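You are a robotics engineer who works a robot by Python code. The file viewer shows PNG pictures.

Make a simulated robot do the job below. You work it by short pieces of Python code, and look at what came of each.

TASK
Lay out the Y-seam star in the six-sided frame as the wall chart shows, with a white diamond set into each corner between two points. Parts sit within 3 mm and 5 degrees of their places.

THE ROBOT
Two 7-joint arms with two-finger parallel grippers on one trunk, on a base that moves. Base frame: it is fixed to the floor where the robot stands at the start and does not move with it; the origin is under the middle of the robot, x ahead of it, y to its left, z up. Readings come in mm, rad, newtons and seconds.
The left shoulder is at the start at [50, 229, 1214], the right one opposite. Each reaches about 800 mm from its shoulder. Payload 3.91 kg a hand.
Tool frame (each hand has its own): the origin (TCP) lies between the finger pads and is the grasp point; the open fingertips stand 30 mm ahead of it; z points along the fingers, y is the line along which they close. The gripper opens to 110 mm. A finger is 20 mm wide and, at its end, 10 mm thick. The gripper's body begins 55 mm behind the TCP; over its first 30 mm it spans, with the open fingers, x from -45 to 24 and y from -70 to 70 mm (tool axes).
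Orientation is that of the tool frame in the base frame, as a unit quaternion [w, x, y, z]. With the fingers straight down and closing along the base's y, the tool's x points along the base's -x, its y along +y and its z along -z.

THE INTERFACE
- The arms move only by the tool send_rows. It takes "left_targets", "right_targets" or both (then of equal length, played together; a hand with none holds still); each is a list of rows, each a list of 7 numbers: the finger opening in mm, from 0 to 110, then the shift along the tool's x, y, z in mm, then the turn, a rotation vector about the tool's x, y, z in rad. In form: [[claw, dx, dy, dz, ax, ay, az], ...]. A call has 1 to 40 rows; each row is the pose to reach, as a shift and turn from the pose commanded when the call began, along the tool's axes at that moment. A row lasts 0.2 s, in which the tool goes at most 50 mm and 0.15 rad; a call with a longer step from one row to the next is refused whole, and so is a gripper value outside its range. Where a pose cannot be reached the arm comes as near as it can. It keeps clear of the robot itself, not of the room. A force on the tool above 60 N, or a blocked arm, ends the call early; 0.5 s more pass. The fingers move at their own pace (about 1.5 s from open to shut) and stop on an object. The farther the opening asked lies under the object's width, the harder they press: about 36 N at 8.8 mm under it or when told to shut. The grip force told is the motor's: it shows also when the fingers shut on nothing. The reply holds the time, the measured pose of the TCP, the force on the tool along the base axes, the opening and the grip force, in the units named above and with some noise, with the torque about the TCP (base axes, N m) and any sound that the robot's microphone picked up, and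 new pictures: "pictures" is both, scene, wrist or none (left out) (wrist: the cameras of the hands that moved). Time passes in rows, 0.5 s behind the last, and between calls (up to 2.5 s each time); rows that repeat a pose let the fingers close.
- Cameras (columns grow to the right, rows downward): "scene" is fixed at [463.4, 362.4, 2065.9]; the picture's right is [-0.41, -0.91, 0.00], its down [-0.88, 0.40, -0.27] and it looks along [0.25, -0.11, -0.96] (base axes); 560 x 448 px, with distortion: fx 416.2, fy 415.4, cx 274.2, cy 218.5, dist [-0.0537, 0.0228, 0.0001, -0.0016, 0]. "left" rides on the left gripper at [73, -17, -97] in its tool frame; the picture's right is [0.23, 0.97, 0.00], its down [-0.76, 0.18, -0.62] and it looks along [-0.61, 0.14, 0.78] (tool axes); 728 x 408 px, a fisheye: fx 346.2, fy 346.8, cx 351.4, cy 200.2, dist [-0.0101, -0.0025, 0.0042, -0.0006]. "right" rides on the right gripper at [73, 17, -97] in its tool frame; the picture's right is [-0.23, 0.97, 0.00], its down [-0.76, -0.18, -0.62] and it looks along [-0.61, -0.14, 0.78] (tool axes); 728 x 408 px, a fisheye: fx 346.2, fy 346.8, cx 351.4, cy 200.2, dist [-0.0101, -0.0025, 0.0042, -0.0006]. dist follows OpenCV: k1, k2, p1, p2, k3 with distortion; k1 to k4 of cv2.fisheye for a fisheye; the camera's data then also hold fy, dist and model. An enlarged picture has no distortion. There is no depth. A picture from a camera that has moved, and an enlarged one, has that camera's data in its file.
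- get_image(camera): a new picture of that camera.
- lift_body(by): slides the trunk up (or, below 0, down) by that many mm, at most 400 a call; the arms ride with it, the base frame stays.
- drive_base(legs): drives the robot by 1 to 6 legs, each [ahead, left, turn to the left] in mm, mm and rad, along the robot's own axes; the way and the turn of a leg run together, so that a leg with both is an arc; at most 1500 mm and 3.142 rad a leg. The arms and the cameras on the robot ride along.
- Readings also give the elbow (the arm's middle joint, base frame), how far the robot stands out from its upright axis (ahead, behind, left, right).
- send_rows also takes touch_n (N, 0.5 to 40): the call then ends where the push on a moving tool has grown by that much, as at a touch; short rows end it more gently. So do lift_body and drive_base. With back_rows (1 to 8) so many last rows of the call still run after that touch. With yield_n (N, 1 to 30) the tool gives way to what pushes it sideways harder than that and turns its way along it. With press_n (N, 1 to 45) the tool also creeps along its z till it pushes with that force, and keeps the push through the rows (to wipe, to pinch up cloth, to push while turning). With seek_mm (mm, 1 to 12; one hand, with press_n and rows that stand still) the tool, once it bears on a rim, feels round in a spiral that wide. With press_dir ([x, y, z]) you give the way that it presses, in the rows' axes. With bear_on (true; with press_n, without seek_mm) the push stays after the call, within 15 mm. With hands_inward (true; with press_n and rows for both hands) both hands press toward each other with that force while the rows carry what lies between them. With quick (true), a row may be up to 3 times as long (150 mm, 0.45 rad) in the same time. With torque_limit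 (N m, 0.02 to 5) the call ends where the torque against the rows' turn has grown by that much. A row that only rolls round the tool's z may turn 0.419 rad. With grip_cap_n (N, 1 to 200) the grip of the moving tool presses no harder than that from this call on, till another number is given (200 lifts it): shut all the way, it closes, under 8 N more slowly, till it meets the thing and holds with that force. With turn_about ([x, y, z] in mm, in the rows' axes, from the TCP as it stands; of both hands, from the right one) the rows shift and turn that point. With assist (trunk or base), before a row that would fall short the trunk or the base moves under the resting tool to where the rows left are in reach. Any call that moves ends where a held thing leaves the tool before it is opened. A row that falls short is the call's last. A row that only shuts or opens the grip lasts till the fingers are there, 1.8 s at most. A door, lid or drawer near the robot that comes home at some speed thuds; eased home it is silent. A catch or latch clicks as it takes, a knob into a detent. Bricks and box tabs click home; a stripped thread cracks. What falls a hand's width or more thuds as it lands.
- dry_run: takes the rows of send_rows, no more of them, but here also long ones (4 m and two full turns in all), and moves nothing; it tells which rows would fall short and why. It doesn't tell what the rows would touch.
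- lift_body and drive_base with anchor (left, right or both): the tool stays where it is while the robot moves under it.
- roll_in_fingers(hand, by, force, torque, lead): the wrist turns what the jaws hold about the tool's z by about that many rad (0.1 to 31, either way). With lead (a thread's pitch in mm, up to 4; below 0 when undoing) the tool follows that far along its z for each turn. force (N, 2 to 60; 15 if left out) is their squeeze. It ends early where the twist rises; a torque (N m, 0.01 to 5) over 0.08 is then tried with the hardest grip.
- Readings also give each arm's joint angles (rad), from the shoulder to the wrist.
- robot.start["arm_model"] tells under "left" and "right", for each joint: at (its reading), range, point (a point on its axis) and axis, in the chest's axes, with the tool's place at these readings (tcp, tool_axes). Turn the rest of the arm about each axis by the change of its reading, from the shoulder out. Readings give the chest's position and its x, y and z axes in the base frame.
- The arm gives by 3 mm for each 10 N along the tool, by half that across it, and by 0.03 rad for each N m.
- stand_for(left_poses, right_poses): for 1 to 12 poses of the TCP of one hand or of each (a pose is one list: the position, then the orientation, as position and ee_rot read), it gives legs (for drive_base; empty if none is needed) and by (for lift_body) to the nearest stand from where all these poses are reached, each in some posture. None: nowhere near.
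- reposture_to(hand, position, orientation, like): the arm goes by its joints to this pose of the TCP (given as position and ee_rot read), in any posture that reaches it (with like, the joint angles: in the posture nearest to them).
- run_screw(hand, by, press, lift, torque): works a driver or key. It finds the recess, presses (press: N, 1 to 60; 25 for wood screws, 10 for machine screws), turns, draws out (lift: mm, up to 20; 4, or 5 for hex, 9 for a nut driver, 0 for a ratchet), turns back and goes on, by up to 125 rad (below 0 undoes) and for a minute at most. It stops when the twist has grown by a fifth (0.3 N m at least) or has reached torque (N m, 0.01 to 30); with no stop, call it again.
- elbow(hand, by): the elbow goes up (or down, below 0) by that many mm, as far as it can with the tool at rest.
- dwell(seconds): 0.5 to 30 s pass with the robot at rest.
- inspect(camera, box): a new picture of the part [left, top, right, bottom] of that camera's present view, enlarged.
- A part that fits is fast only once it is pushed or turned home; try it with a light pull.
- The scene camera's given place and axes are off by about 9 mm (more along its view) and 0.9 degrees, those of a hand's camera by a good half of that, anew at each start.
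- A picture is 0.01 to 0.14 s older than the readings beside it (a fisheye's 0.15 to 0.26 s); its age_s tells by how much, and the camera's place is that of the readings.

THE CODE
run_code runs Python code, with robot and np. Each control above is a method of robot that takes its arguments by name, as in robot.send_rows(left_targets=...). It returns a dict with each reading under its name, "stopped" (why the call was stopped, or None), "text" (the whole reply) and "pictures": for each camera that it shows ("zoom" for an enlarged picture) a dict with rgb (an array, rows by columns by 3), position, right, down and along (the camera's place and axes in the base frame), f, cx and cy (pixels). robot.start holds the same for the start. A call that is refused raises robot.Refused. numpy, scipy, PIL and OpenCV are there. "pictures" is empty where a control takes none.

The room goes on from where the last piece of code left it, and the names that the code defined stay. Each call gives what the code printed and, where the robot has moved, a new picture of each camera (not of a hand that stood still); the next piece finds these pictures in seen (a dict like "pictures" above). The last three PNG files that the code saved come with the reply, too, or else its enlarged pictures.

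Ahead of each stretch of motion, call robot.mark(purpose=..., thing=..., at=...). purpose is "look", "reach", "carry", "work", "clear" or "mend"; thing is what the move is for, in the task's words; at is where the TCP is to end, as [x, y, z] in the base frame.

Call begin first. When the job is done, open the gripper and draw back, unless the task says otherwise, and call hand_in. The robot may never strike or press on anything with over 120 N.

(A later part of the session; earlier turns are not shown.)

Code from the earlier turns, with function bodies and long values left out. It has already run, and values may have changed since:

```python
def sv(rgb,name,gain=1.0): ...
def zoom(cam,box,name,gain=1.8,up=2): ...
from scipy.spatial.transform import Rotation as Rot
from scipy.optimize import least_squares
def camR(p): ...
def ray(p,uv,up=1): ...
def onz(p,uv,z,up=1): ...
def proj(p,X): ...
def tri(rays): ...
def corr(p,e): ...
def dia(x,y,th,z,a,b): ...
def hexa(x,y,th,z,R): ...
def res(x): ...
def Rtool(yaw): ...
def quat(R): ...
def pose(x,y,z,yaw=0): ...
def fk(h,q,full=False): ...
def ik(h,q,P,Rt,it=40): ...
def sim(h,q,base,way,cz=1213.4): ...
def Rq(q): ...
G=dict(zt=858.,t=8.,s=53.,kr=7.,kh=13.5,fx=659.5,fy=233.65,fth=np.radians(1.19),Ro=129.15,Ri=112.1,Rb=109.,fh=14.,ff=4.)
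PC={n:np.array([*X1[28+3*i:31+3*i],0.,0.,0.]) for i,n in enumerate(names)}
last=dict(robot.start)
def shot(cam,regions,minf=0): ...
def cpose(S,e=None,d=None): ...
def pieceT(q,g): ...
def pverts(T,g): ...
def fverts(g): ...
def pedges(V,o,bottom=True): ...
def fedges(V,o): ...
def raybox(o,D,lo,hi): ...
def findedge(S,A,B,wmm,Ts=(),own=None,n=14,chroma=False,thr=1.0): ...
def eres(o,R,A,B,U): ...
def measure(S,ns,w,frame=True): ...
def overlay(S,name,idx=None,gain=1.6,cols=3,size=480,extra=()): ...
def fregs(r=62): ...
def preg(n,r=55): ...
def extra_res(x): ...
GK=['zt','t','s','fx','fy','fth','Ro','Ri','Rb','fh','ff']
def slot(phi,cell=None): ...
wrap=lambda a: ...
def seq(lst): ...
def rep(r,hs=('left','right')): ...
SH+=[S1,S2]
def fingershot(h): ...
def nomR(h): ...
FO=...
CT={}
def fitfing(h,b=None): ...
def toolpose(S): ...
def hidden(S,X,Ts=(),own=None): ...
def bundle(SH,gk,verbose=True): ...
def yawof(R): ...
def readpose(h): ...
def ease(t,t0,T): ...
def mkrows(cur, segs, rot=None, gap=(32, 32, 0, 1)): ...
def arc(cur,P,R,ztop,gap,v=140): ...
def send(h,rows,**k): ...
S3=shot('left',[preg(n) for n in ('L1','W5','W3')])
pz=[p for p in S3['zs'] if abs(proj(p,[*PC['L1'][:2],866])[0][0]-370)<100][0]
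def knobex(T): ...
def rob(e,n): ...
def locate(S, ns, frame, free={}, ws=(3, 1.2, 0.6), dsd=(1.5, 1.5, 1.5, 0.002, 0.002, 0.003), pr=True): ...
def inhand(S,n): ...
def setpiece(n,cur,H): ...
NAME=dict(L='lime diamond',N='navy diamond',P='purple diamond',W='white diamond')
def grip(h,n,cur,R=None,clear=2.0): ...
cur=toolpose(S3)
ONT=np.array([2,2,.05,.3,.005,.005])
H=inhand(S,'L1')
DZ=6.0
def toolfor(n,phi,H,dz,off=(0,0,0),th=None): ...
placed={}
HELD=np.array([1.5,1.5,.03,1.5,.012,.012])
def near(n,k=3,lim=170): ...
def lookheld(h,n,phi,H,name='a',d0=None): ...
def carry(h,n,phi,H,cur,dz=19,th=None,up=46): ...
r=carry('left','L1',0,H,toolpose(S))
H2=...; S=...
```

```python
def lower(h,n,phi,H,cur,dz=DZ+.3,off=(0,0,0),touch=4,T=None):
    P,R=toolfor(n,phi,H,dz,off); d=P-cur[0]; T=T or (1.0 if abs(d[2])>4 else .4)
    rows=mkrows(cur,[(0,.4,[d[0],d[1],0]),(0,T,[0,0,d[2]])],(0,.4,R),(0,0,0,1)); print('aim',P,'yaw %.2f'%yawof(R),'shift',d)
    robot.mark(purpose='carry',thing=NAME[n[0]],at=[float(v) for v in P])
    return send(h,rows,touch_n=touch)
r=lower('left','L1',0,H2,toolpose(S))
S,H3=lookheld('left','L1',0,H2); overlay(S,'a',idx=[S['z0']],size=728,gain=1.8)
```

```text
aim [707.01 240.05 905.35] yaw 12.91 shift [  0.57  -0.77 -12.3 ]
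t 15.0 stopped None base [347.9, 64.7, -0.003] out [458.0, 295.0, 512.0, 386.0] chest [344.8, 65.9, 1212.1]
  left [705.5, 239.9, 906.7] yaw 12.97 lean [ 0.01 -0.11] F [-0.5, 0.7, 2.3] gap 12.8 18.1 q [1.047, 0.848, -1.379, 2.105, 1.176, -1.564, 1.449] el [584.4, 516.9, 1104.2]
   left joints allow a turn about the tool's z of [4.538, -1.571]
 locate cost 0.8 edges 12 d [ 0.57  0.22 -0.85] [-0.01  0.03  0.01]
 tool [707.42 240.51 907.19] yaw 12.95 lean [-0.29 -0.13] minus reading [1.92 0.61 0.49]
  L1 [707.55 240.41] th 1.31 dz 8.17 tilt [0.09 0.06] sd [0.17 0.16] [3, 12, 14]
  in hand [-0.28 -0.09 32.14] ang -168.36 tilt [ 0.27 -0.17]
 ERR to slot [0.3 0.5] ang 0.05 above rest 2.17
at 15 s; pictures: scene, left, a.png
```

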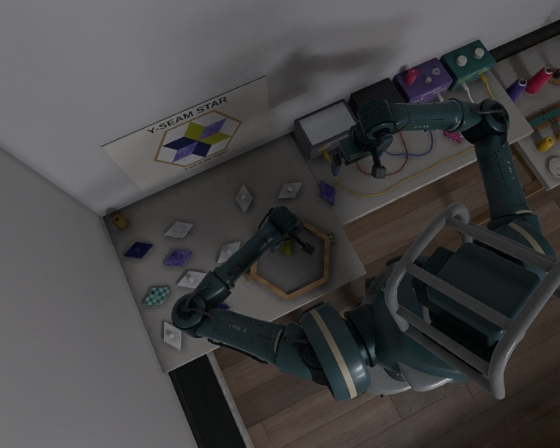

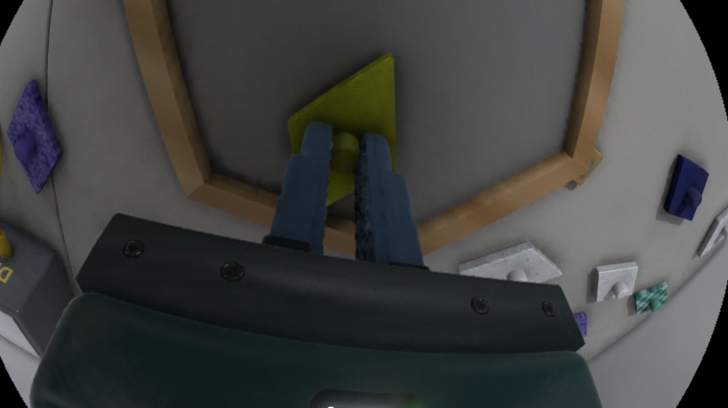

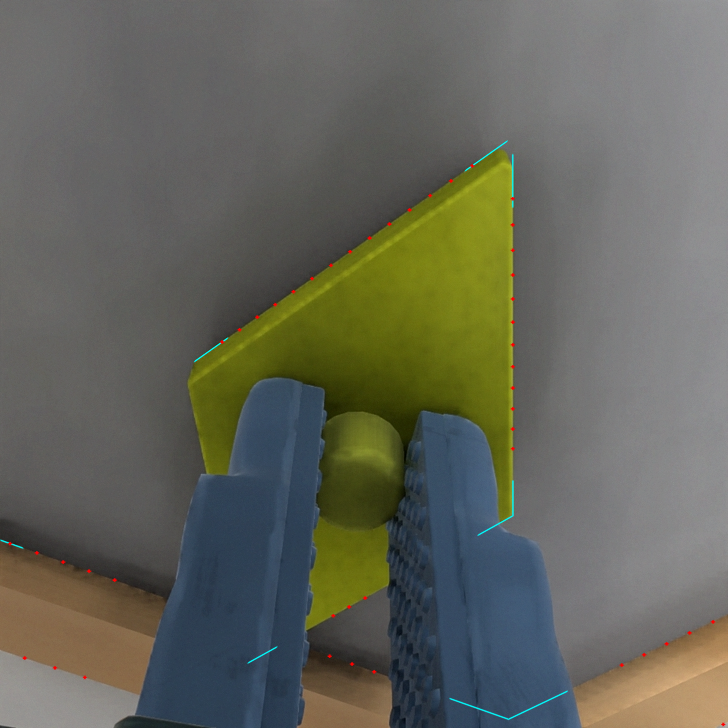

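```python
print(S['base']['age_s'],S['pos'])
S,H3=lookheld('left','L1',0,H2); print(S['base']['age_s'],S['pos'])
Sx=shot('right',[(745,225,873,35)]); overlay(Sx,'a',size=728,gain=1.8)
print(r['text'])
```

```text
0.211 [ 640.7  206.9 1005. ]
 locate cost 0.8 edges 12 d [ 0.59  0.22 -0.85] [-0.01  0.03  0.01]
 tool [707.41 240.52 907.2 ] yaw 12.95 lean [-0.28 -0.14] minus reading [1.91 0.62 0.5 ]
  L1 [707.54 240.42] th 1.31 dz 8.16 tilt [0.09 0.05] sd [0.17 0.16] [3, 12, 14]
  in hand [-0.28 -0.09 32.14] ang -168.36 tilt [ 0.28 -0.17]
 ERR to slot [0.3  0.51] ang 0.05 above rest 2.16
0.211 [ 640.7  206.9 1005. ]
time: 15.0
left_position: [705.5, 239.9, 906.7]
left_ee_rot: [0.0, -0.113, 0.994, -0.001]
left_force: [-0.5, 0.7, 2.3]
left_torque: [0.04, 0.03, -0.04]
left_finger_gap: 12.8
left_grasp_force: 18.1
left_joint angles: [1.047, 0.848, -1.379, 2.105, 1.176, -1.564, 1.449]
left_elbow: [584.4, 516.9, 1104.2]
right_position: [760.0, 18.2, 1148.7]
right_ee_rot: [0.0, -0.001, 1.0, 0.0]
right_force: [0.1, 0.1, 0.0]
right_torque: [0.01, -0.03, 0.03]
right_finger_gap: 110.0
right_grasp_force: 0.0
right_joint angles: [1.599, 0.363, -1.199, 1.74, -1.477, 1.943, -1.744]
right_elbow: [691.2, -255.7, 1226.1]
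left joints allow a turn about the tool's z of: [4.538, -1.571]
trunk travel left (down, up): [-433.0, 70.0]
robot x, y, heading: [347.9, 64.7, -0.003]
stands out: [458.0, 295.0, 512.0, 386.0]
chest position: [344.8, 65.9, 1212.1]
chest axes: [[1.0, 0.0024, 0.0001], [-0.0024, 1.0, 0.0], [-0.0001, 0.0, 1.0]]
at 15 s; pictures: a.png
```

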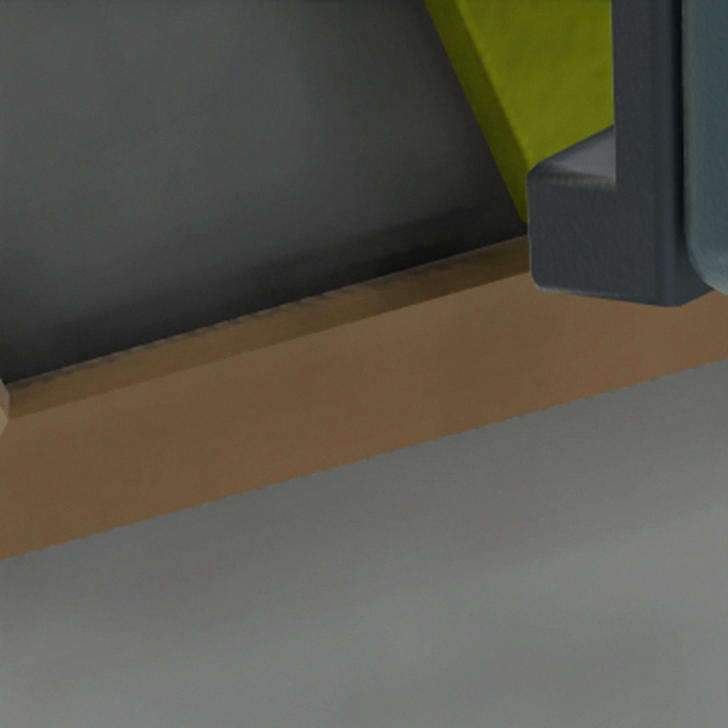

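```python
r=robot.dwell(seconds=0.5); rep(r,('left',))
S,H3=lookheld('left','L1',0,H2); print(S['base']['age_s'],S['pos'])
overlay(S,'a',idx=[S['z0']],size=400,gain=1.8)
```

```text
t 15.5 stopped None base [347.9, 64.7, -0.003] out [458.0, 295.0, 512.0, 386.0] chest [344.7, 65.8, 1212.1]
  left [705.5, 239.8, 906.7] yaw 12.97 lean [ 0.01 -0.11] F [0.9, 0.1, 2.3] gap 12.8 18.4 q [1.047, 0.846, -1.379, 2.105, 1.176, -1.564, 1.449] el [587.0, 513.2, 1106.0]
   left_mean force [0.48, 0.58, 2.37]
   right_mean force [-0.08, 0.44, 0.29]
 locate cost 1.2 edges 12 d [ 0.64 -1.14  0.95] [-0.02  0.01 -0.  ]
 tool [707.47 240.52 904.97] yaw 12.95 lean [-0.27 -0.12] minus reading [ 1.97  0.72 -1.73]
  L1 [707.61 240.42] th 1.42 dz 5.96 tilt [0.17 0.01] sd [0.17 0.16] [3, 12, 14]
  in hand [-0.27 -0.1  32.13] ang -168.47 tilt [ 0.32 -0.22]
 ERR to slot [0.36 0.51] ang 0.15 above rest -0.04
0.222 [ 640.7  206.8 1005. ]
at 16 s; pictures: scene, a.png
```

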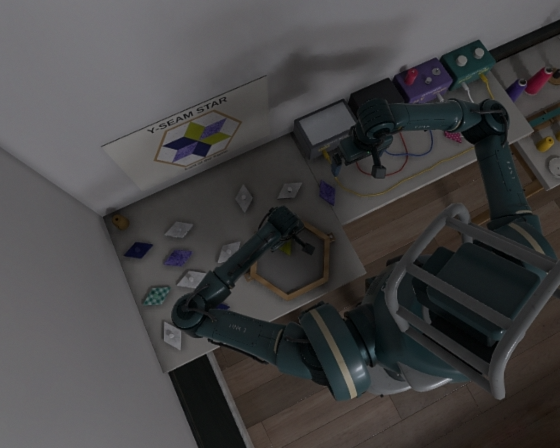

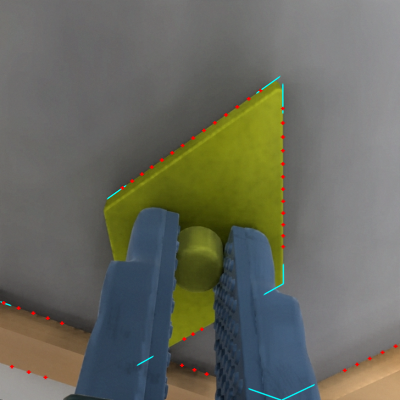

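```python
def tail(rows):
    a,b=np.array(rows[-2]),np.array(rows[-1]); m=b-(b-a)*.15; m[0]=b[0]
    return rows[:-1]+[m.tolist(),rows[-1]]
_arc=arc
def arc(*a,**k): return tail(_arc(*a,**k))
REST=np.array([2,2,.05,.1,.002,.002])
def lookframe(h):
    S=shot(h,[preg(n,50) for n in list(placed)[-1:]]+fregs(60)+[(G['fx'],G['fy'],873,60)])
    for n in placed: PC[n][3:]=[DZ,0,0]
    locate(S,list(placed),True,{},ws=(2,1.),pr=False)
    fr={n:REST*[.1,.1,.1,1,1,1] for n in placed}; fr[list(placed)[-1]]=REST
    locate(S,list(placed),True,fr,ws=(.8,.4),pr=False); status(S); return S
def status(S=None):
    for n,phi in placed.items():
        s=slot(phi); print('  ',n,phi,'err',PC[n][:2]-s[:2],'ang %.2f'%wrap(np.degrees(PC[n][2])-s[2]),'dz %.2f'%PC[n][3],[len(o[3]) for o in S['obs'] if o[0]==n] if S else '')
def release(h,n,phi,H,cur,fix=True,off=(0,0,0),dzc=0.):
    P,R=toolfor(n,phi,H,DZ,off); d=P-cur[0]; d[2]=dzc; rows=[]
    if fix:
        dy=wrap(slot(phi)[2]+off[2]-np.degrees(PC[n][2]))
        rows=mkrows(cur,[(0,.4,d)],(0,.4,Rot.from_euler('z',dy,degrees=True).as_matrix()@cur[1]),(0,0,0,1)); print('fix',d,dy)
    rows.append([30.]+(rows[-1][1:] if rows else [0.]*6))
    robot.mark(purpose='clear',thing=NAME[n[0]],at=[float(v) for v in P])
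    r=send(h,rows); placed[n]=phi
    if fix: s=slot(phi)+off; PC[n][:2]=s[:2]; PC[n][2]+=np.radians(dy)
    return r
r=release('left','L1',0,H3,toolpose(S),dzc=.4)
S=lookframe('left'); overlay(S,'a',cols=4,size=400,gain=1.8); print(toolpose(S)[0])
```

```text
fix [-0.37 -0.41  0.4 ] -0.15390305255137093
t 16.4 stopped None base [347.9, 64.7, -0.003] out [458.0, 295.0, 511.0, 386.0] chest [344.8, 65.9, 1212.0]
  left [705.2, 239.3, 906.2] yaw 12.97 lean [-0.1  -0.13] F [0.5, -1.1, -0.1] gap 29.8 0.1 q [1.047, 0.845, -1.381, 2.107, 1.175, -1.566, 1.452] el [589.6, 514.2, 1108.0]
   left joints allow a turn about the tool's z of [4.538, -1.571]
   L1 0 err [0.28 0.48] ang 0.12 dz 6.01 [10, 10, 14]
[706.9  239.6  904.87]
at 16 s; pictures: scene, left, a.png
```

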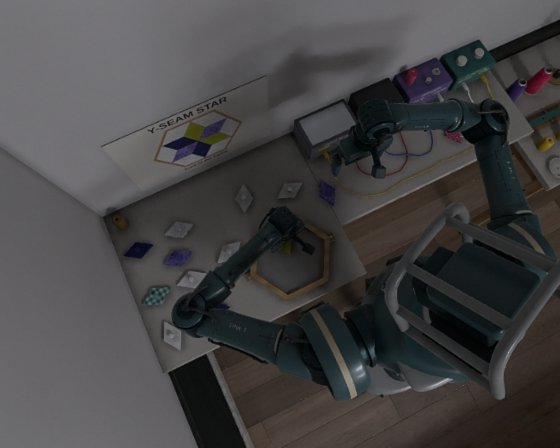

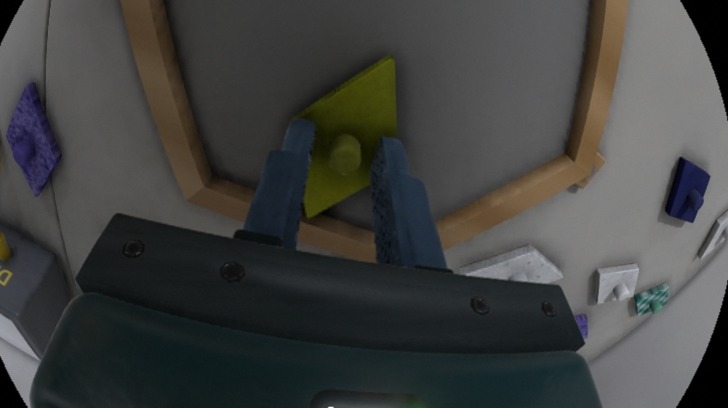

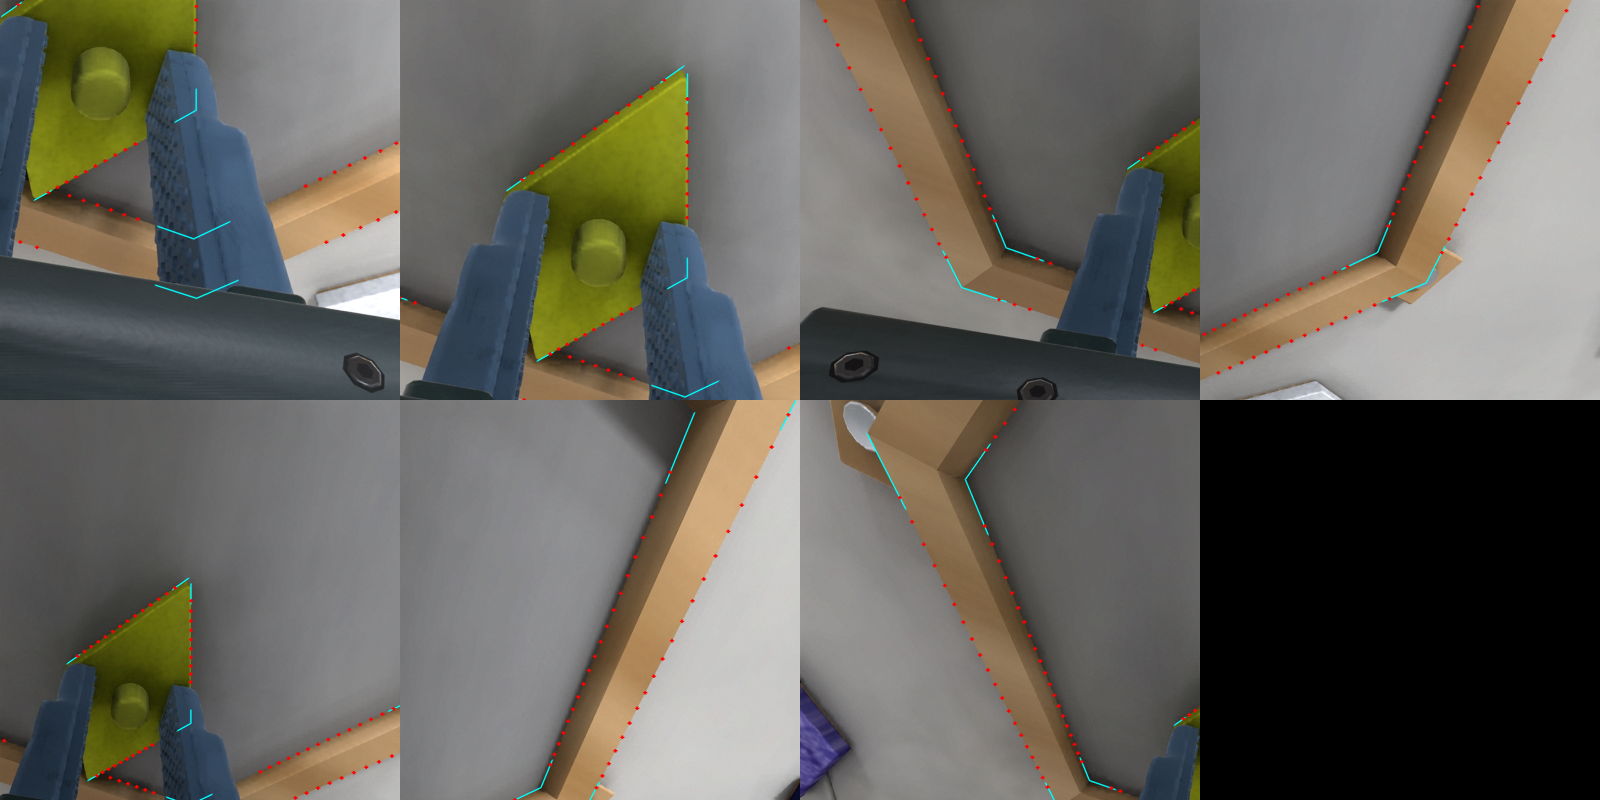

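```python
def reachrows(n,cur,yaw,clear=2.0,up=32,close=True,R=None):
    T=pieceT(PC[n],G); P=T[0]+T[1][:,2]*(30+clear)
    rows=arc(cur,P,Rtool(yaw) if R is None else R,G['zt']+G['t']+32+up+DZ,(30,30,0,1))
    if close: rows.append([0.]+rows[-1][1:])
    return rows,P
def reach(h,n,cur,yaw,**k):
    rows,P=reachrows(n,cur,yaw,**k); print('aim',P,len(rows),'rows')
    d=robot.dry_run(**{h+'_targets':rows}); print(d['text'])
    if 'would fall short' in d['text']: return None
    robot.mark(purpose='reach',thing=NAME[n[0]],at=[float(v) for v in P])
    return send(h,rows,grip_cap_n=20)
def lookgrip(h,n,sd=None):
    ns=near(n,3,220); fr=np.hypot(PC[n][0]-G['fx'],PC[n][1]-G['fy'])<290
    S=shot(h,[preg(m,52) for m in [n]+ns]+(fregs(60) if fr else [])); S['z0']=min(range(len(S['zs'])),key=lambda i:np.linalg.norm(proj(S['zs'][i],pieceT(PC[n],G)[0])[0]-364))
    print(' before',PC[n][:2],round(np.degrees(PC[n][2])%180,2))
    locate(S,[n]+ns,fr,{n:ONT if sd is None else sd}); return S,inhand(S,n)
r=reach('left','N1',toolpose(S),45)
if r:
    S,H=lookgrip('left','N1'); overlay(S,'a',cols=4,size=400,gain=1.8)
```

```text
aim [612.24 499.73 898.89] 17 rows
every row is in reach
t 21.0 stopped None base [347.9, 64.7, -0.003] out [458.0, 295.0, 597.0, 386.0] chest [344.8, 65.9, 1212.3]
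  left [612.0, 500.7, 899.2] yaw 45.03 lean [-0.06 -0.15] F [-0.2, 0.1, -0.7] gap 12.8 18.7 q [0.904, 1.74, -1.438, 2.162, 1.353, -1.077, 1.269] el [371.2, 606.7, 1235.6]
   left joints allow a turn about the tool's z of [4.189, -1.745]
 before [612.24 499.73] 74.97
 locate cost 1.7 edges 11 d [-1.62 -0.03  1.55] [ 0.   -0.01  0.02]
 tool [613.39 500.26 898.13] yaw 45.04 lean [ 0.04 -0.15] minus reading [ 1.39 -0.44 -1.07]
  N1 [612.63 499.09] th 75.04 dz 0.01 tilt [ 0.01 -0.01] sd [0.18 0.2 ] [14, 13, 4]
  in hand [ 1.32 -0.21 31.24] ang 150.00 tilt [ 0.09 -0.14]
at 21 s; pictures: scene, left, a.png
```

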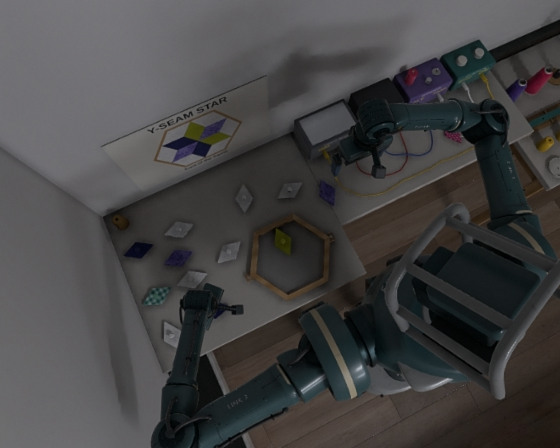

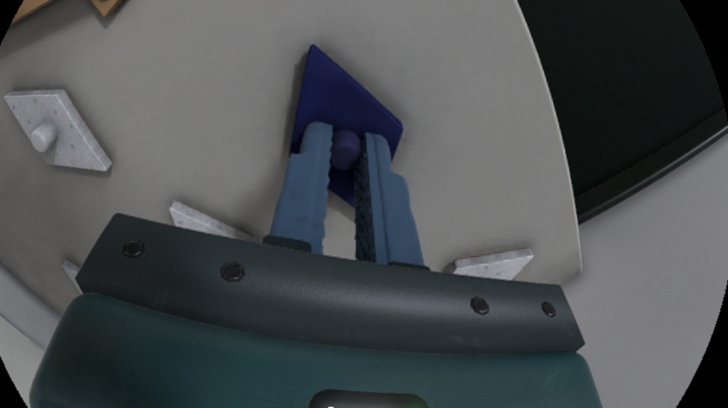

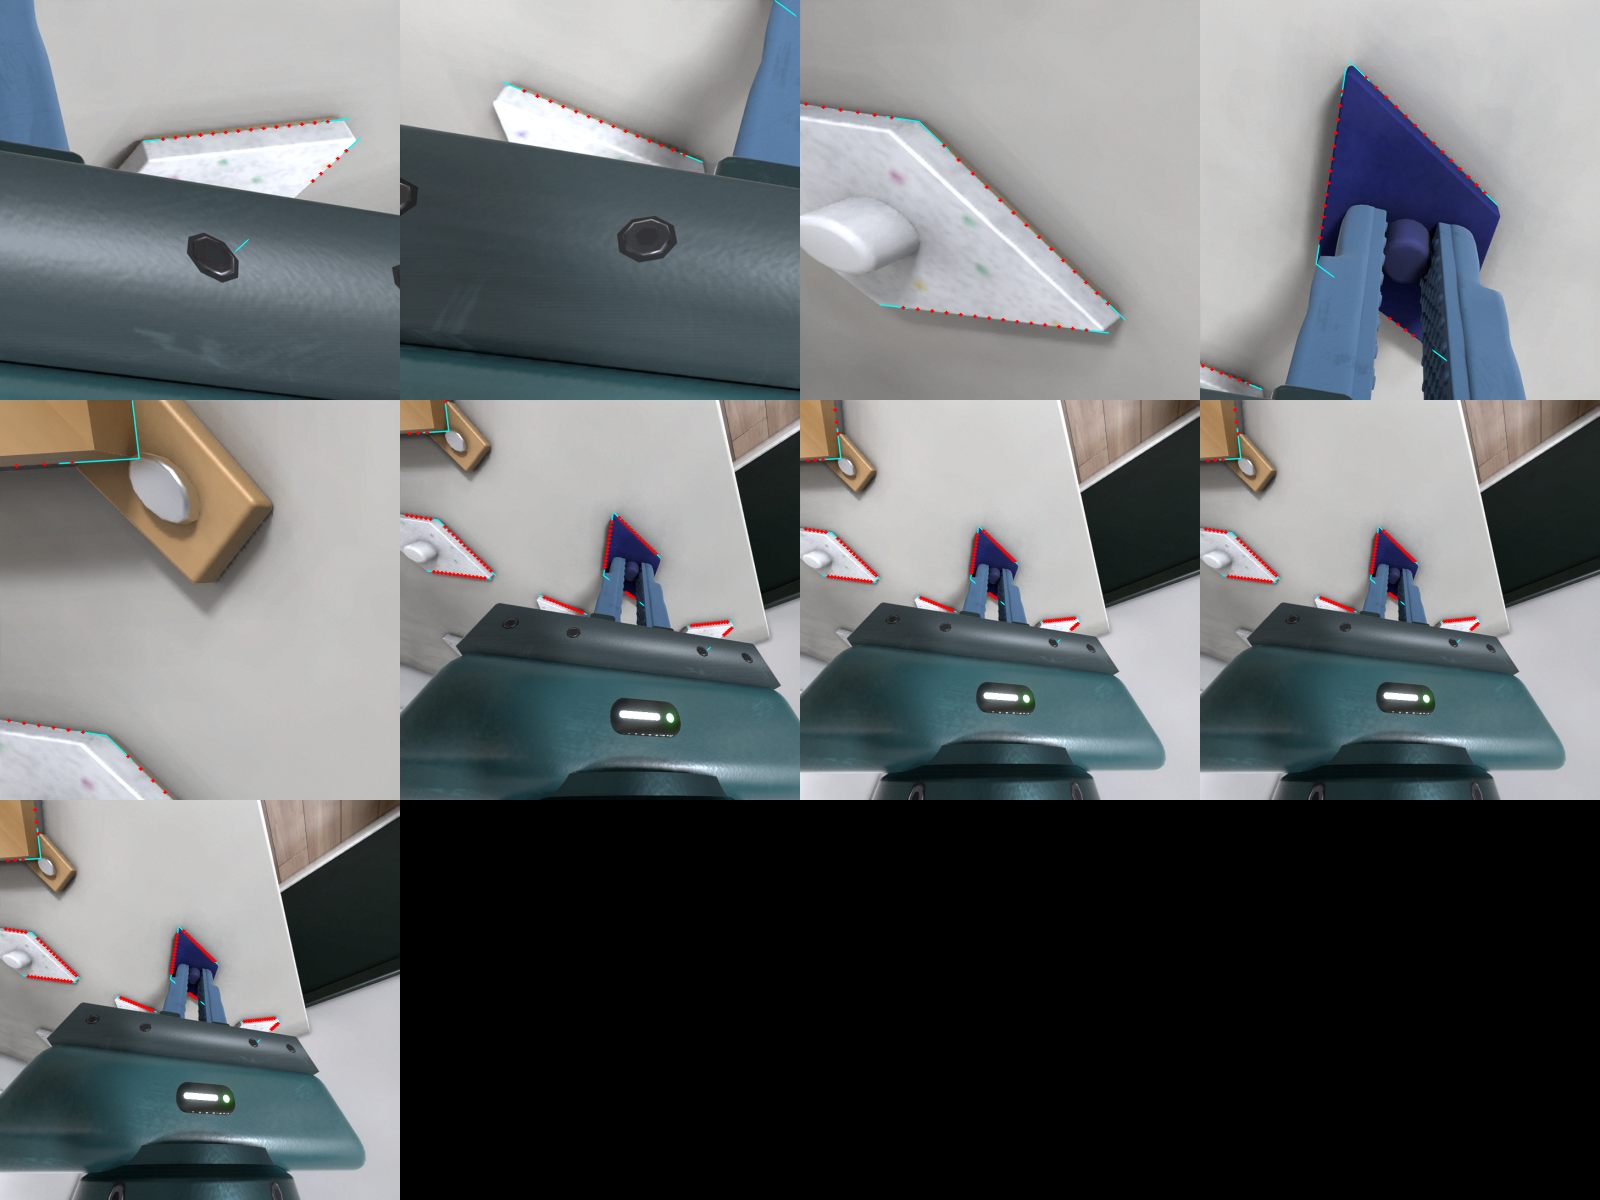

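```python
r=carry('left','N1',180,H,toolpose(S),dz=18,up=36)
if r:
    S,H2=lookheld('left','N1',180,H); overlay(S,'a',idx=[S['z0']],size=600,gain=1.8)
```

```text
aim [613.03 237.4  916.12] yaw -28.73 21 rows
every row is in reach
t 25.3 stopped None base [347.9, 64.7, -0.003] out [458.0, 295.0, 527.0, 385.0] chest [346.0, 66.8, 1212.6]
  left [610.9, 235.3, 917.2] yaw -28.60 lean [-0.11  0.03] F [0.6, 0.4, -0.6] gap 12.8 18.2 q [0.991, 0.93, -1.438, 2.44, 1.098, -1.613, 0.974] el [567.1, 538.9, 1107.2]
   left joints allow a turn about the tool's z of [4.189, -2.269]
 locate cost 0.6 edges 10 d [ 0.72 -0.07 -0.25] [0.01 0.04 0.02]
 tool [612.3  236.73 917.41] yaw -28.75 lean [-0.22 -0.08] minus reading [1.4  1.43 0.21]
  N1 [610.86 237.14] th 1.29 dz 19.33 tilt [-0.02  0.02] sd [0.15 0.14] [14, 13, 4]
  in hand [ 1.37 -0.24 31.2 ] ang 149.95 tilt [ 0.15 -0.15]
 ERR to slot [-0.83 -0.66] ang 0.03 above rest 13.33
at 25 s; pictures: scene, left, a.png
```

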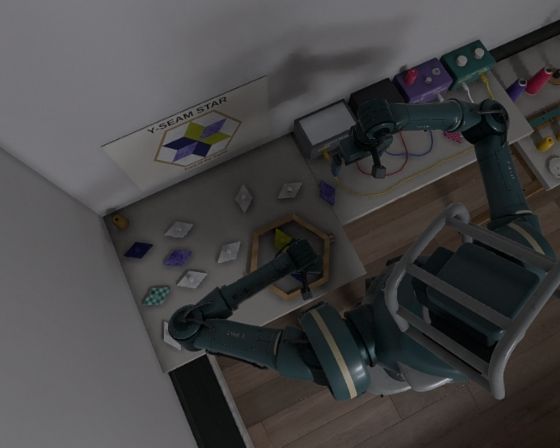

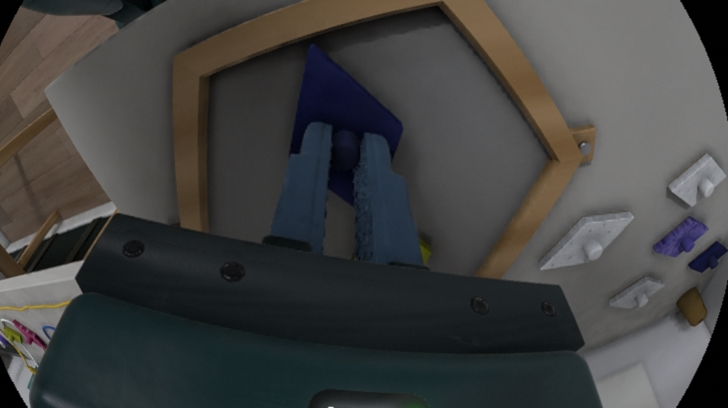

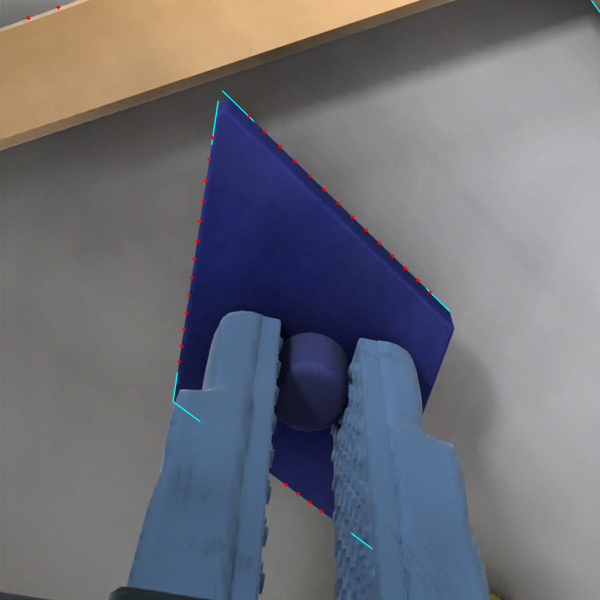

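```python
ZOFF=dict(left=-1.4,right=0.)
def nowpose(S):
    p,R=toolpose(S); p=p.copy(); p[2]=last[S['cam']+'_position'][2]+ZOFF[S['cam']]; return p,R
r=lower('left','N1',180,H2,nowpose(S),dz=DZ+1.0)
S,H3=lookheld('left','N1',180,H2); overlay(S,'a',idx=[S['z0']],size=500,gain=1.8); print(nowpose(S)[0])
```

```text
aim [613.12 237.38 905.09] yaw -28.78 shift [  0.82   0.65 -10.71]
t 26.6 stopped None base [347.9, 64.7, -0.003] out [458.0, 295.0, 528.0, 385.0] chest [346.0, 66.8, 1212.6]
  left [611.1, 238.0, 907.2] yaw -28.60 lean [-0.11  0.03] F [0.3, 0.6, -0.7] gap 12.8 17.7 q [0.97, 0.934, -1.452, 2.423, 1.066, -1.592, 0.96] el [563.9, 533.7, 1100.6]
   left joints allow a turn about the tool's z of [4.189, -2.269]
 locate cost 0.7 edges 10 d [0.82 0.38 0.44] [-0.03 -0.01 -0.02]
 tool [612.56 237.96 906.99] yaw -28.65 lean [-0.25 -0.  ] minus reading [ 1.46 -0.04 -0.21]
  N1 [611.1  238.41] th 1.41 dz 8.91 tilt [0.07 0.05] sd [0.14 0.13] [14, 13, 4]
  in hand [ 1.38 -0.24 31.19] ang 149.94 tilt [ 0.13 -0.16]
 ERR to slot [-0.59  0.61] ang 0.14 above rest 2.91
[612.56 237.96 905.8 ]
at 27 s; pictures: scene, left, a.png
```

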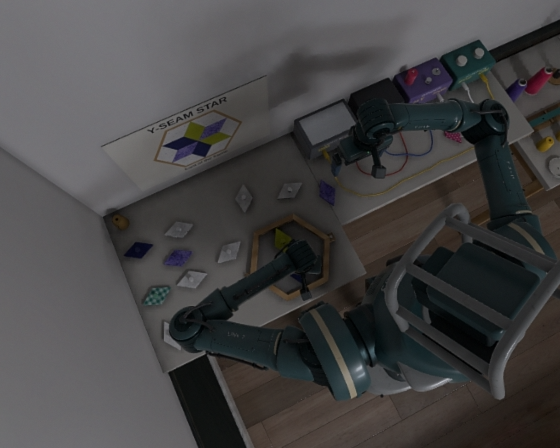

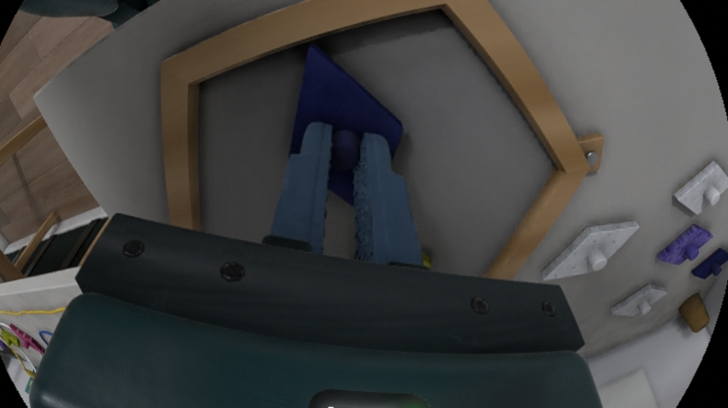

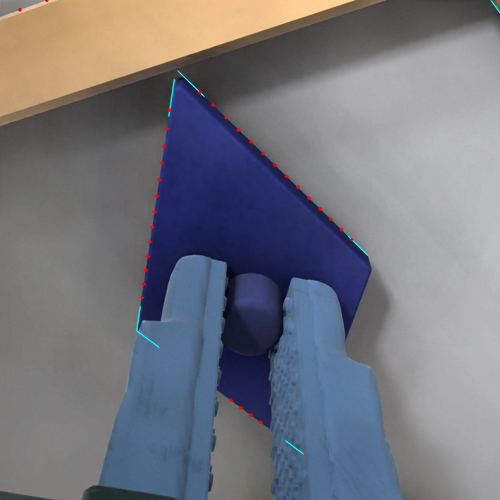

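```python
def settle(h):
    r=robot.dwell(seconds=0.5); last.update({k:v for k,v in r.items() if k!='pictures'}); print(' settled',r[h+'_position'],'mean F',r[h+'_mean force'],'torque',r[h+'_torque']); return r
settle('left')
S,H3=lookheld('left','N1',180,H2); overlay(S,'a',idx=[S['z0']],size=300,gain=1.8)
```

```text
settled [610.8, 237.9, 907.2] mean F [0.16, 0.25, 0.28] torque [-0.04, -0.03, -0.03]
 locate cost 1.2 edges 10 d [ 0.92 -0.08  1.46] [-0.01  0.01 -0.02]
 tool [612.51 237.9  905.87] yaw -28.66 lean [-0.26  0.01] minus reading [ 1.71  0.   -1.33]
  N1 [611.04 238.36] th 1.38 dz 7.79 tilt [0.08 0.09] sd [0.14 0.13] [14, 13, 4]
  in hand [ 1.38 -0.24 31.2 ] ang 149.95 tilt [ 0.12 -0.14]
 ERR to slot [-0.65  0.56] ang 0.12 above rest 1.79
at 27 s; pictures: scene, a.png
```

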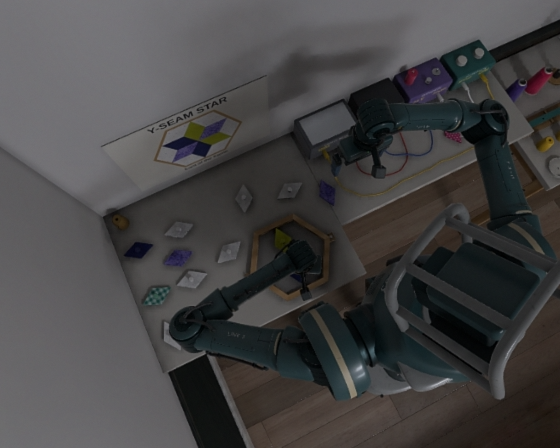

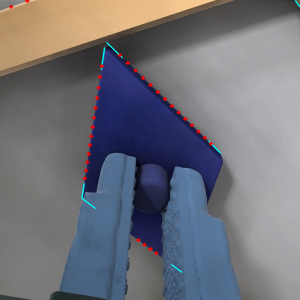

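```python
def setdown(h,n,phi,cur,off=(0,0,0),left=0.15):
    s=slot(phi)+off; d=np.r_[s[:2]-PC[n][:2],DZ+left-PC[n][3]]; dy=wrap(s[2]-np.degrees(PC[n][2]))
    rows=tail(mkrows(cur,[(0,.2,[d[0],d[1],0]),(0,.6,[0,0,d[2]])],(0,.2,Rot.from_euler('z',dy,degrees=True).as_matrix()@cur[1]),(0,0,0,1))); print('fix',d,round(dy,2))
    robot.mark(purpose='carry',thing=NAME[n[0]],at=[float(v) for v in cur[0]+d])
    return send(h,rows)
r=setdown('left','N1',180,toolpose(S))
S,H3=lookheld('left','N1',180,H3); overlay(S,'a',idx=[S['z0']],size=300,gain=1.8)
```

```text
fix [ 0.65 -0.56 -1.64] -0.12
t 28.0 stopped None base [347.9, 64.7, -0.003] out [458.0, 295.0, 527.0, 385.0] chest [345.9, 66.7, 1212.6]
  left [612.0, 237.0, 905.2] yaw -29.18 lean [-0.25 -0.05] F [-0.8, 0.7, 0.7] gap 12.8 17.7 q [0.969, 0.93, -1.457, 2.417, 1.061, -1.588, 0.949] el [561.0, 530.9, 1101.2]
   left joints allow a turn about the tool's z of [4.189, -2.269]
 locate cost 0.8 edges 10 d [ 1.06  0.47 -0.67] [ 0.01 -0.02  0.01]
 tool [613.41 237.44 904.86] yaw -29.18 lean [-0.22 -0.03] minus reading [ 1.41  0.44 -0.34]
  N1 [611.97 237.88] th 0.84 dz 6.79 tilt [0.05 0.07] sd [0.14 0.13] [14, 13, 4]
  in hand [ 1.37 -0.25 31.19] ang 149.98 tilt [ 0.09 -0.14]
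 ERR to slot [0.27 0.08] ang -0.42 above rest 0.79
at 28 s; pictures: scene, a.png
```

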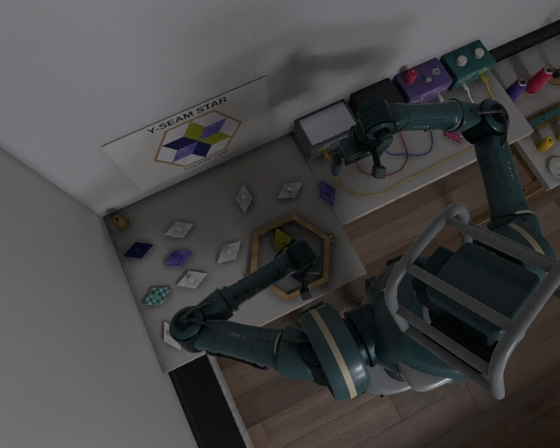

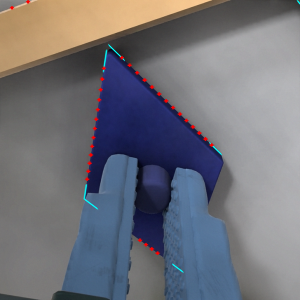

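```python
r=release('left','N1',180,H3,toolpose(S),fix=False)
S=lookframe('left'); print(toolpose(S)[0],yawof(toolpose(S)[1]))
def worst(): return max(np.linalg.norm(PC[n][:2]-slot(p)[:2]) for n,p in placed.items())
if worst()<1.0:
    r=reach('left','P1',toolpose(S),0)
    if r:
        S,H=lookgrip('left','P1'); overlay(S,'a',idx=[S['z0']],size=600,gain=1.8)
```

```text
t 28.8 stopped None base [347.9, 64.7, -0.003] out [458.0, 295.0, 527.0, 385.0] chest [346.0, 66.8, 1212.6]
  left [612.0, 236.9, 905.2] yaw -29.18 lean [-0.25 -0.05] F [0.5, 0.0, 0.2] gap 30.0 0.0 q [0.969, 0.93, -1.457, 2.417, 1.061, -1.588, 0.951] el [561.0, 530.9, 1101.2]
   left_mean force [0.19, -0.04, 0.05]
   right_mean force [0.25, 0.33, 0.08]
   left joints allow a turn about the tool's z of [4.189, -2.269]
   L1 0 err [0.27 0.48] ang 0.16 dz 6.00 [8]
   N1 180 err [0.24 0.11] ang -0.41 dz 6.00 [14, 8, 12]
[613.32 237.39 904.07] -29.183654436808546
aim [793.88 538.94 898.89] 20 rows
every row is in reach
t 34.0 stopped None base [347.9, 64.7, -0.003] out [492.0, 295.0, 573.0, 386.0] chest [346.0, 66.8, 1213.0]
  left [792.0, 539.8, 898.7] yaw -0.00 lean [-0.11  0.34] F [-0.2, -0.1, -0.1] gap 12.7 18.7 q [1.042, 1.232, -1.269, 1.464, 1.417, -1.358, 0.222] el [500.0, 582.6, 1155.3]
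   left joints allow a turn about the tool's z of [3.142, -2.793]
 before [793.88 538.94] 89.67
 locate cost 2.3 edges 10 d [ 0.27 -0.61  1.38] [-0.02  0.08  0.03]
 tool [793.36 539.63 897.97] yaw -0.04 lean [-0.19  0.22] minus reading [ 1.36 -0.17 -0.73]
  P1 [794.08 539.61] th 89.58 dz 0.00 tilt [ 0. -0.] sd [0.12 0.14] [14, 14, 6, 4]
  in hand [-0.82 -0.14 31.08] ang 90.38 tilt [0.19 0.22]
at 34 s; pictures: scene, left, a.png
```

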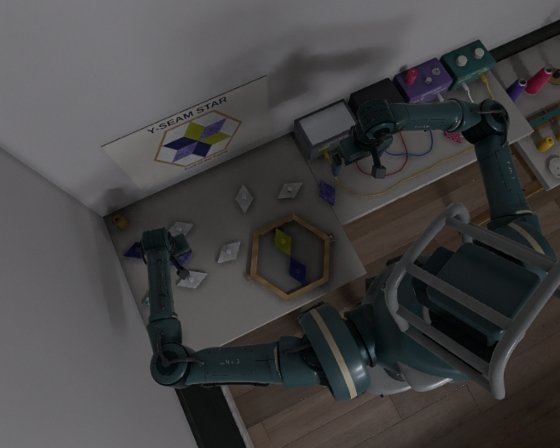

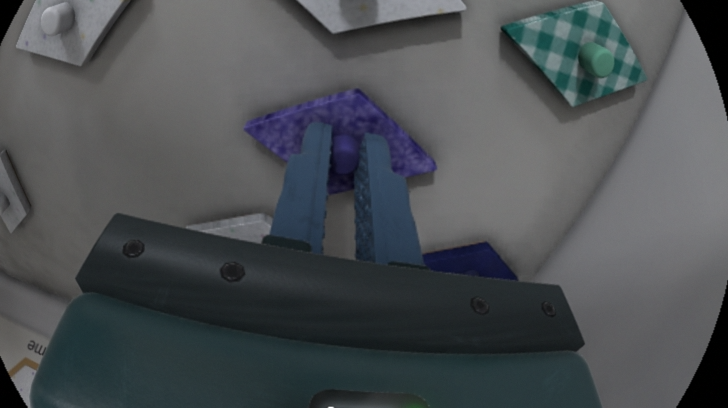

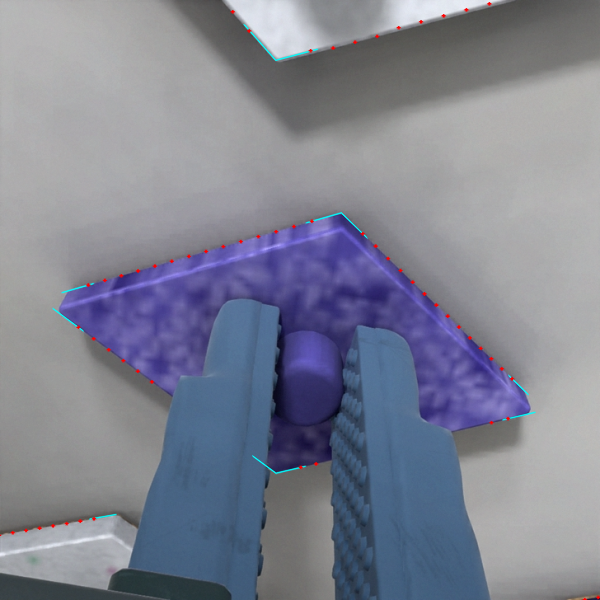

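```python
CM={}
def cm_move(h,row):
    p,R,v=CM[h]; d=np.array(row[1:4]); CM[h]=[p+R@d,R@Rot.from_rotvec(row[4:]).as_matrix(),v+(0.0012*np.linalg.norm(d))**2+.01]
def cm_meas(h,cur,reset=False):
    if reset or h not in CM: CM[h]=[cur[0].copy(),cur[1].copy(),.2]; return
    p,R,v=CM[h]; K=v/(v+.2); rv=Rot.from_matrix(cur[1]@R.T).as_rotvec(); print('  innov',cur[0]-p,np.degrees(rv),'K %.2f'%K)
    CM[h]=[p+K*(cur[0]-p),Rot.from_rotvec(K*rv).as_matrix()@R,v*(1-K)]
def cmd(h): return CM[h][0],CM[h][1]
def send(h,rows,**k):
    r=robot.send_rows(**{h+'_targets':rows},**k); rep(r,(h,))
    if h in CM: cm_move(h,rows[-1])
    if r['stopped'] and h in CM: CM[h][2]=100.
    return r
p,R=toolpose(S); CM['left']=[p+[.3,-.4,.4],R,.12]
r=carry('left','P1',120,H,cmd('left'),dz=18,up=42)
if r:
    S,H2=lookheld('left','P1',120,H); cm_meas('left',nowpose(S)); overlay(S,'a',idx=[S['z0']],size=600,gain=1.8)
```

```text
aim [634.05 279.35 915.97] yaw 31.64 17 rows
every row is in reach
t 37.8 stopped None base [347.9, 64.7, -0.003] out [458.0, 295.0, 555.0, 386.0] chest [345.4, 67.0, 1213.9]
  left [633.7, 278.4, 919.1] yaw 32.05 lean [-0.16 -0.28] F [-0.2, 0.5, -0.6] gap 12.7 18.2 q [0.949, 1.082, -1.349, 2.391, 1.14, -1.546, 1.836] el [529.6, 561.6, 1121.4]
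   left joints allow a turn about the tool's z of [4.887, -1.222]
 locate cost 6.5 edges 22 d [ 0.92 -0.32  1.16] [-0.03 -0.22  0.32]
 tool [634.43 278.75 916.88] yaw 31.57 lean [-0.11 -0.34] minus reading [ 0.73  0.35 -2.22]
  P1 [635.11 278.85] th 121.20 dz 18.99 tilt [-0.36 -0.15] sd [0.13 0.12] [14, 14, 6, 4]
  in hand [-0.77 -0.15 31.  ] ang 90.37 tilt [0.21 0.15]
 ERR to slot [ 0.44 -0.86] ang -0.06 above rest 12.99
  innov [ 0.39 -0.6   1.73] [-0.43 -0.17 -0.07] K 0.57
at 38 s; pictures: scene, left, a.png
```

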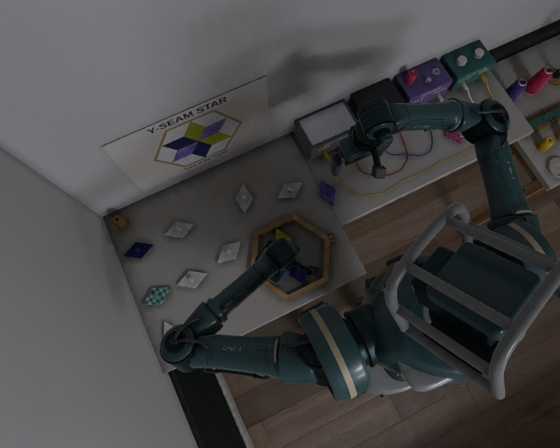

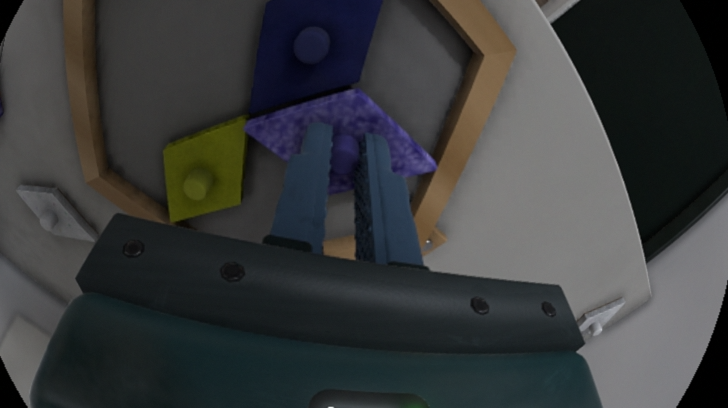

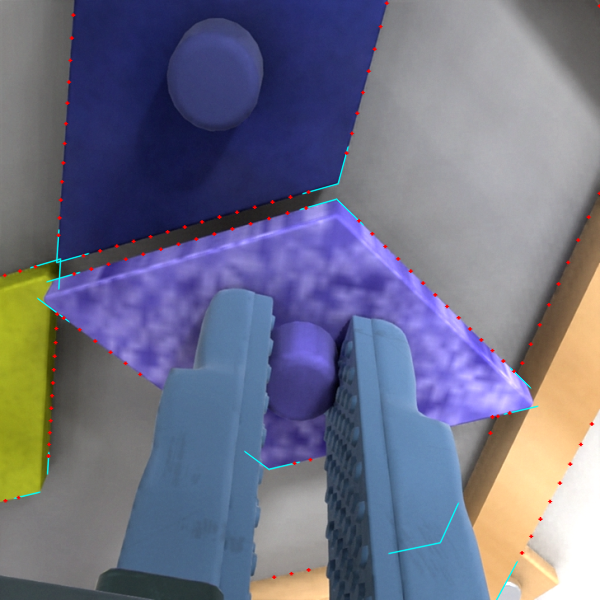

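```python
settle('left')
S,H2=lookheld('left','P1',120,H)
CM['left']=[np.array([634.05,279.35,915.97]),toolfor('P1',120,H,18)[1],.27]; cm_meas('left',toolpose(S))
r=lower('left','P1',120,H2,cmd('left'),dz=DZ+.5)
settle('left')
S,H3=lookheld('left','P1',120,H2); cm_meas('left',toolpose(S)); overlay(S,'a',idx=[S['z0']],size=600,gain=1.8)
```

```text
settled [633.5, 278.3, 919.2] mean F [-0.13, -0.23, -0.21] torque [-0.02, -0.03, 0.0]
 locate cost 3.2 edges 22 d [ 0.31 -0.41  1.37] [-0.06  0.05 -0.07]
 tool [634.41 278.8  916.77] yaw 32.05 lean [-0.08 -0.35] minus reading [ 0.91  0.5  -2.43]
  P1 [635.1  278.87] th 121.68 dz 18.90 tilt [-0.37 -0.21] sd [0.13 0.12] [14, 14, 6, 4]
  in hand [-0.76 -0.16 30.98] ang 90.37 tilt [0.24 0.17]
 ERR to slot [ 0.43 -0.83] ang 0.42 above rest 12.90
  innov [ 0.36 -0.55  0.8 ] [-0.44 -0.19  0.41] K 0.57
aim [634.1  279.44 904.37] yaw 31.63 shift [ -0.16   0.4  -12.06]
t 39.5 stopped None base [347.9, 64.7, -0.003] out [458.0, 295.0, 554.0, 386.0] chest [345.4, 67.0, 1213.9]
  left [633.2, 278.3, 906.7] yaw 31.58 lean [-0.06  0.22] F [0.5, 1.1, -0.2] gap 12.7 17.6 q [0.927, 1.077, -1.368, 2.377, 1.096, -1.532, 1.827] el [532.5, 560.7, 1116.3]
   left joints allow a turn about the tool's z of [4.887, -1.222]
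 settled [633.2, 278.2, 906.7] mean F [-0.12, 0.08, -0.01] torque [-0.02, 0.04, 0.02]
 locate cost 3.6 edges 19 d [-0.39 -0.63  2.36] [-0.04  0.   -0.08]
 tool [634.01 279.5  905.14] yaw 31.54 lean [0.09 0.08] minus reading [ 0.81  1.3  -1.56]
  P1 [634.79 279.83] th 121.17 dz 7.28 tilt [ 0.08 -0.39] sd [0.13 0.3 ] [14, 6, 4]
  in hand [-0.77 -0.14 30.98] ang 90.37 tilt [0.25 0.16]
 ERR to slot [0.12 0.13] ang -0.09 above rest 1.28
  innov [-0.08  0.07  0.77] [ 0.07 -0.38 -0.09] K 0.38
at 40 s; pictures: scene, left, a.png
```

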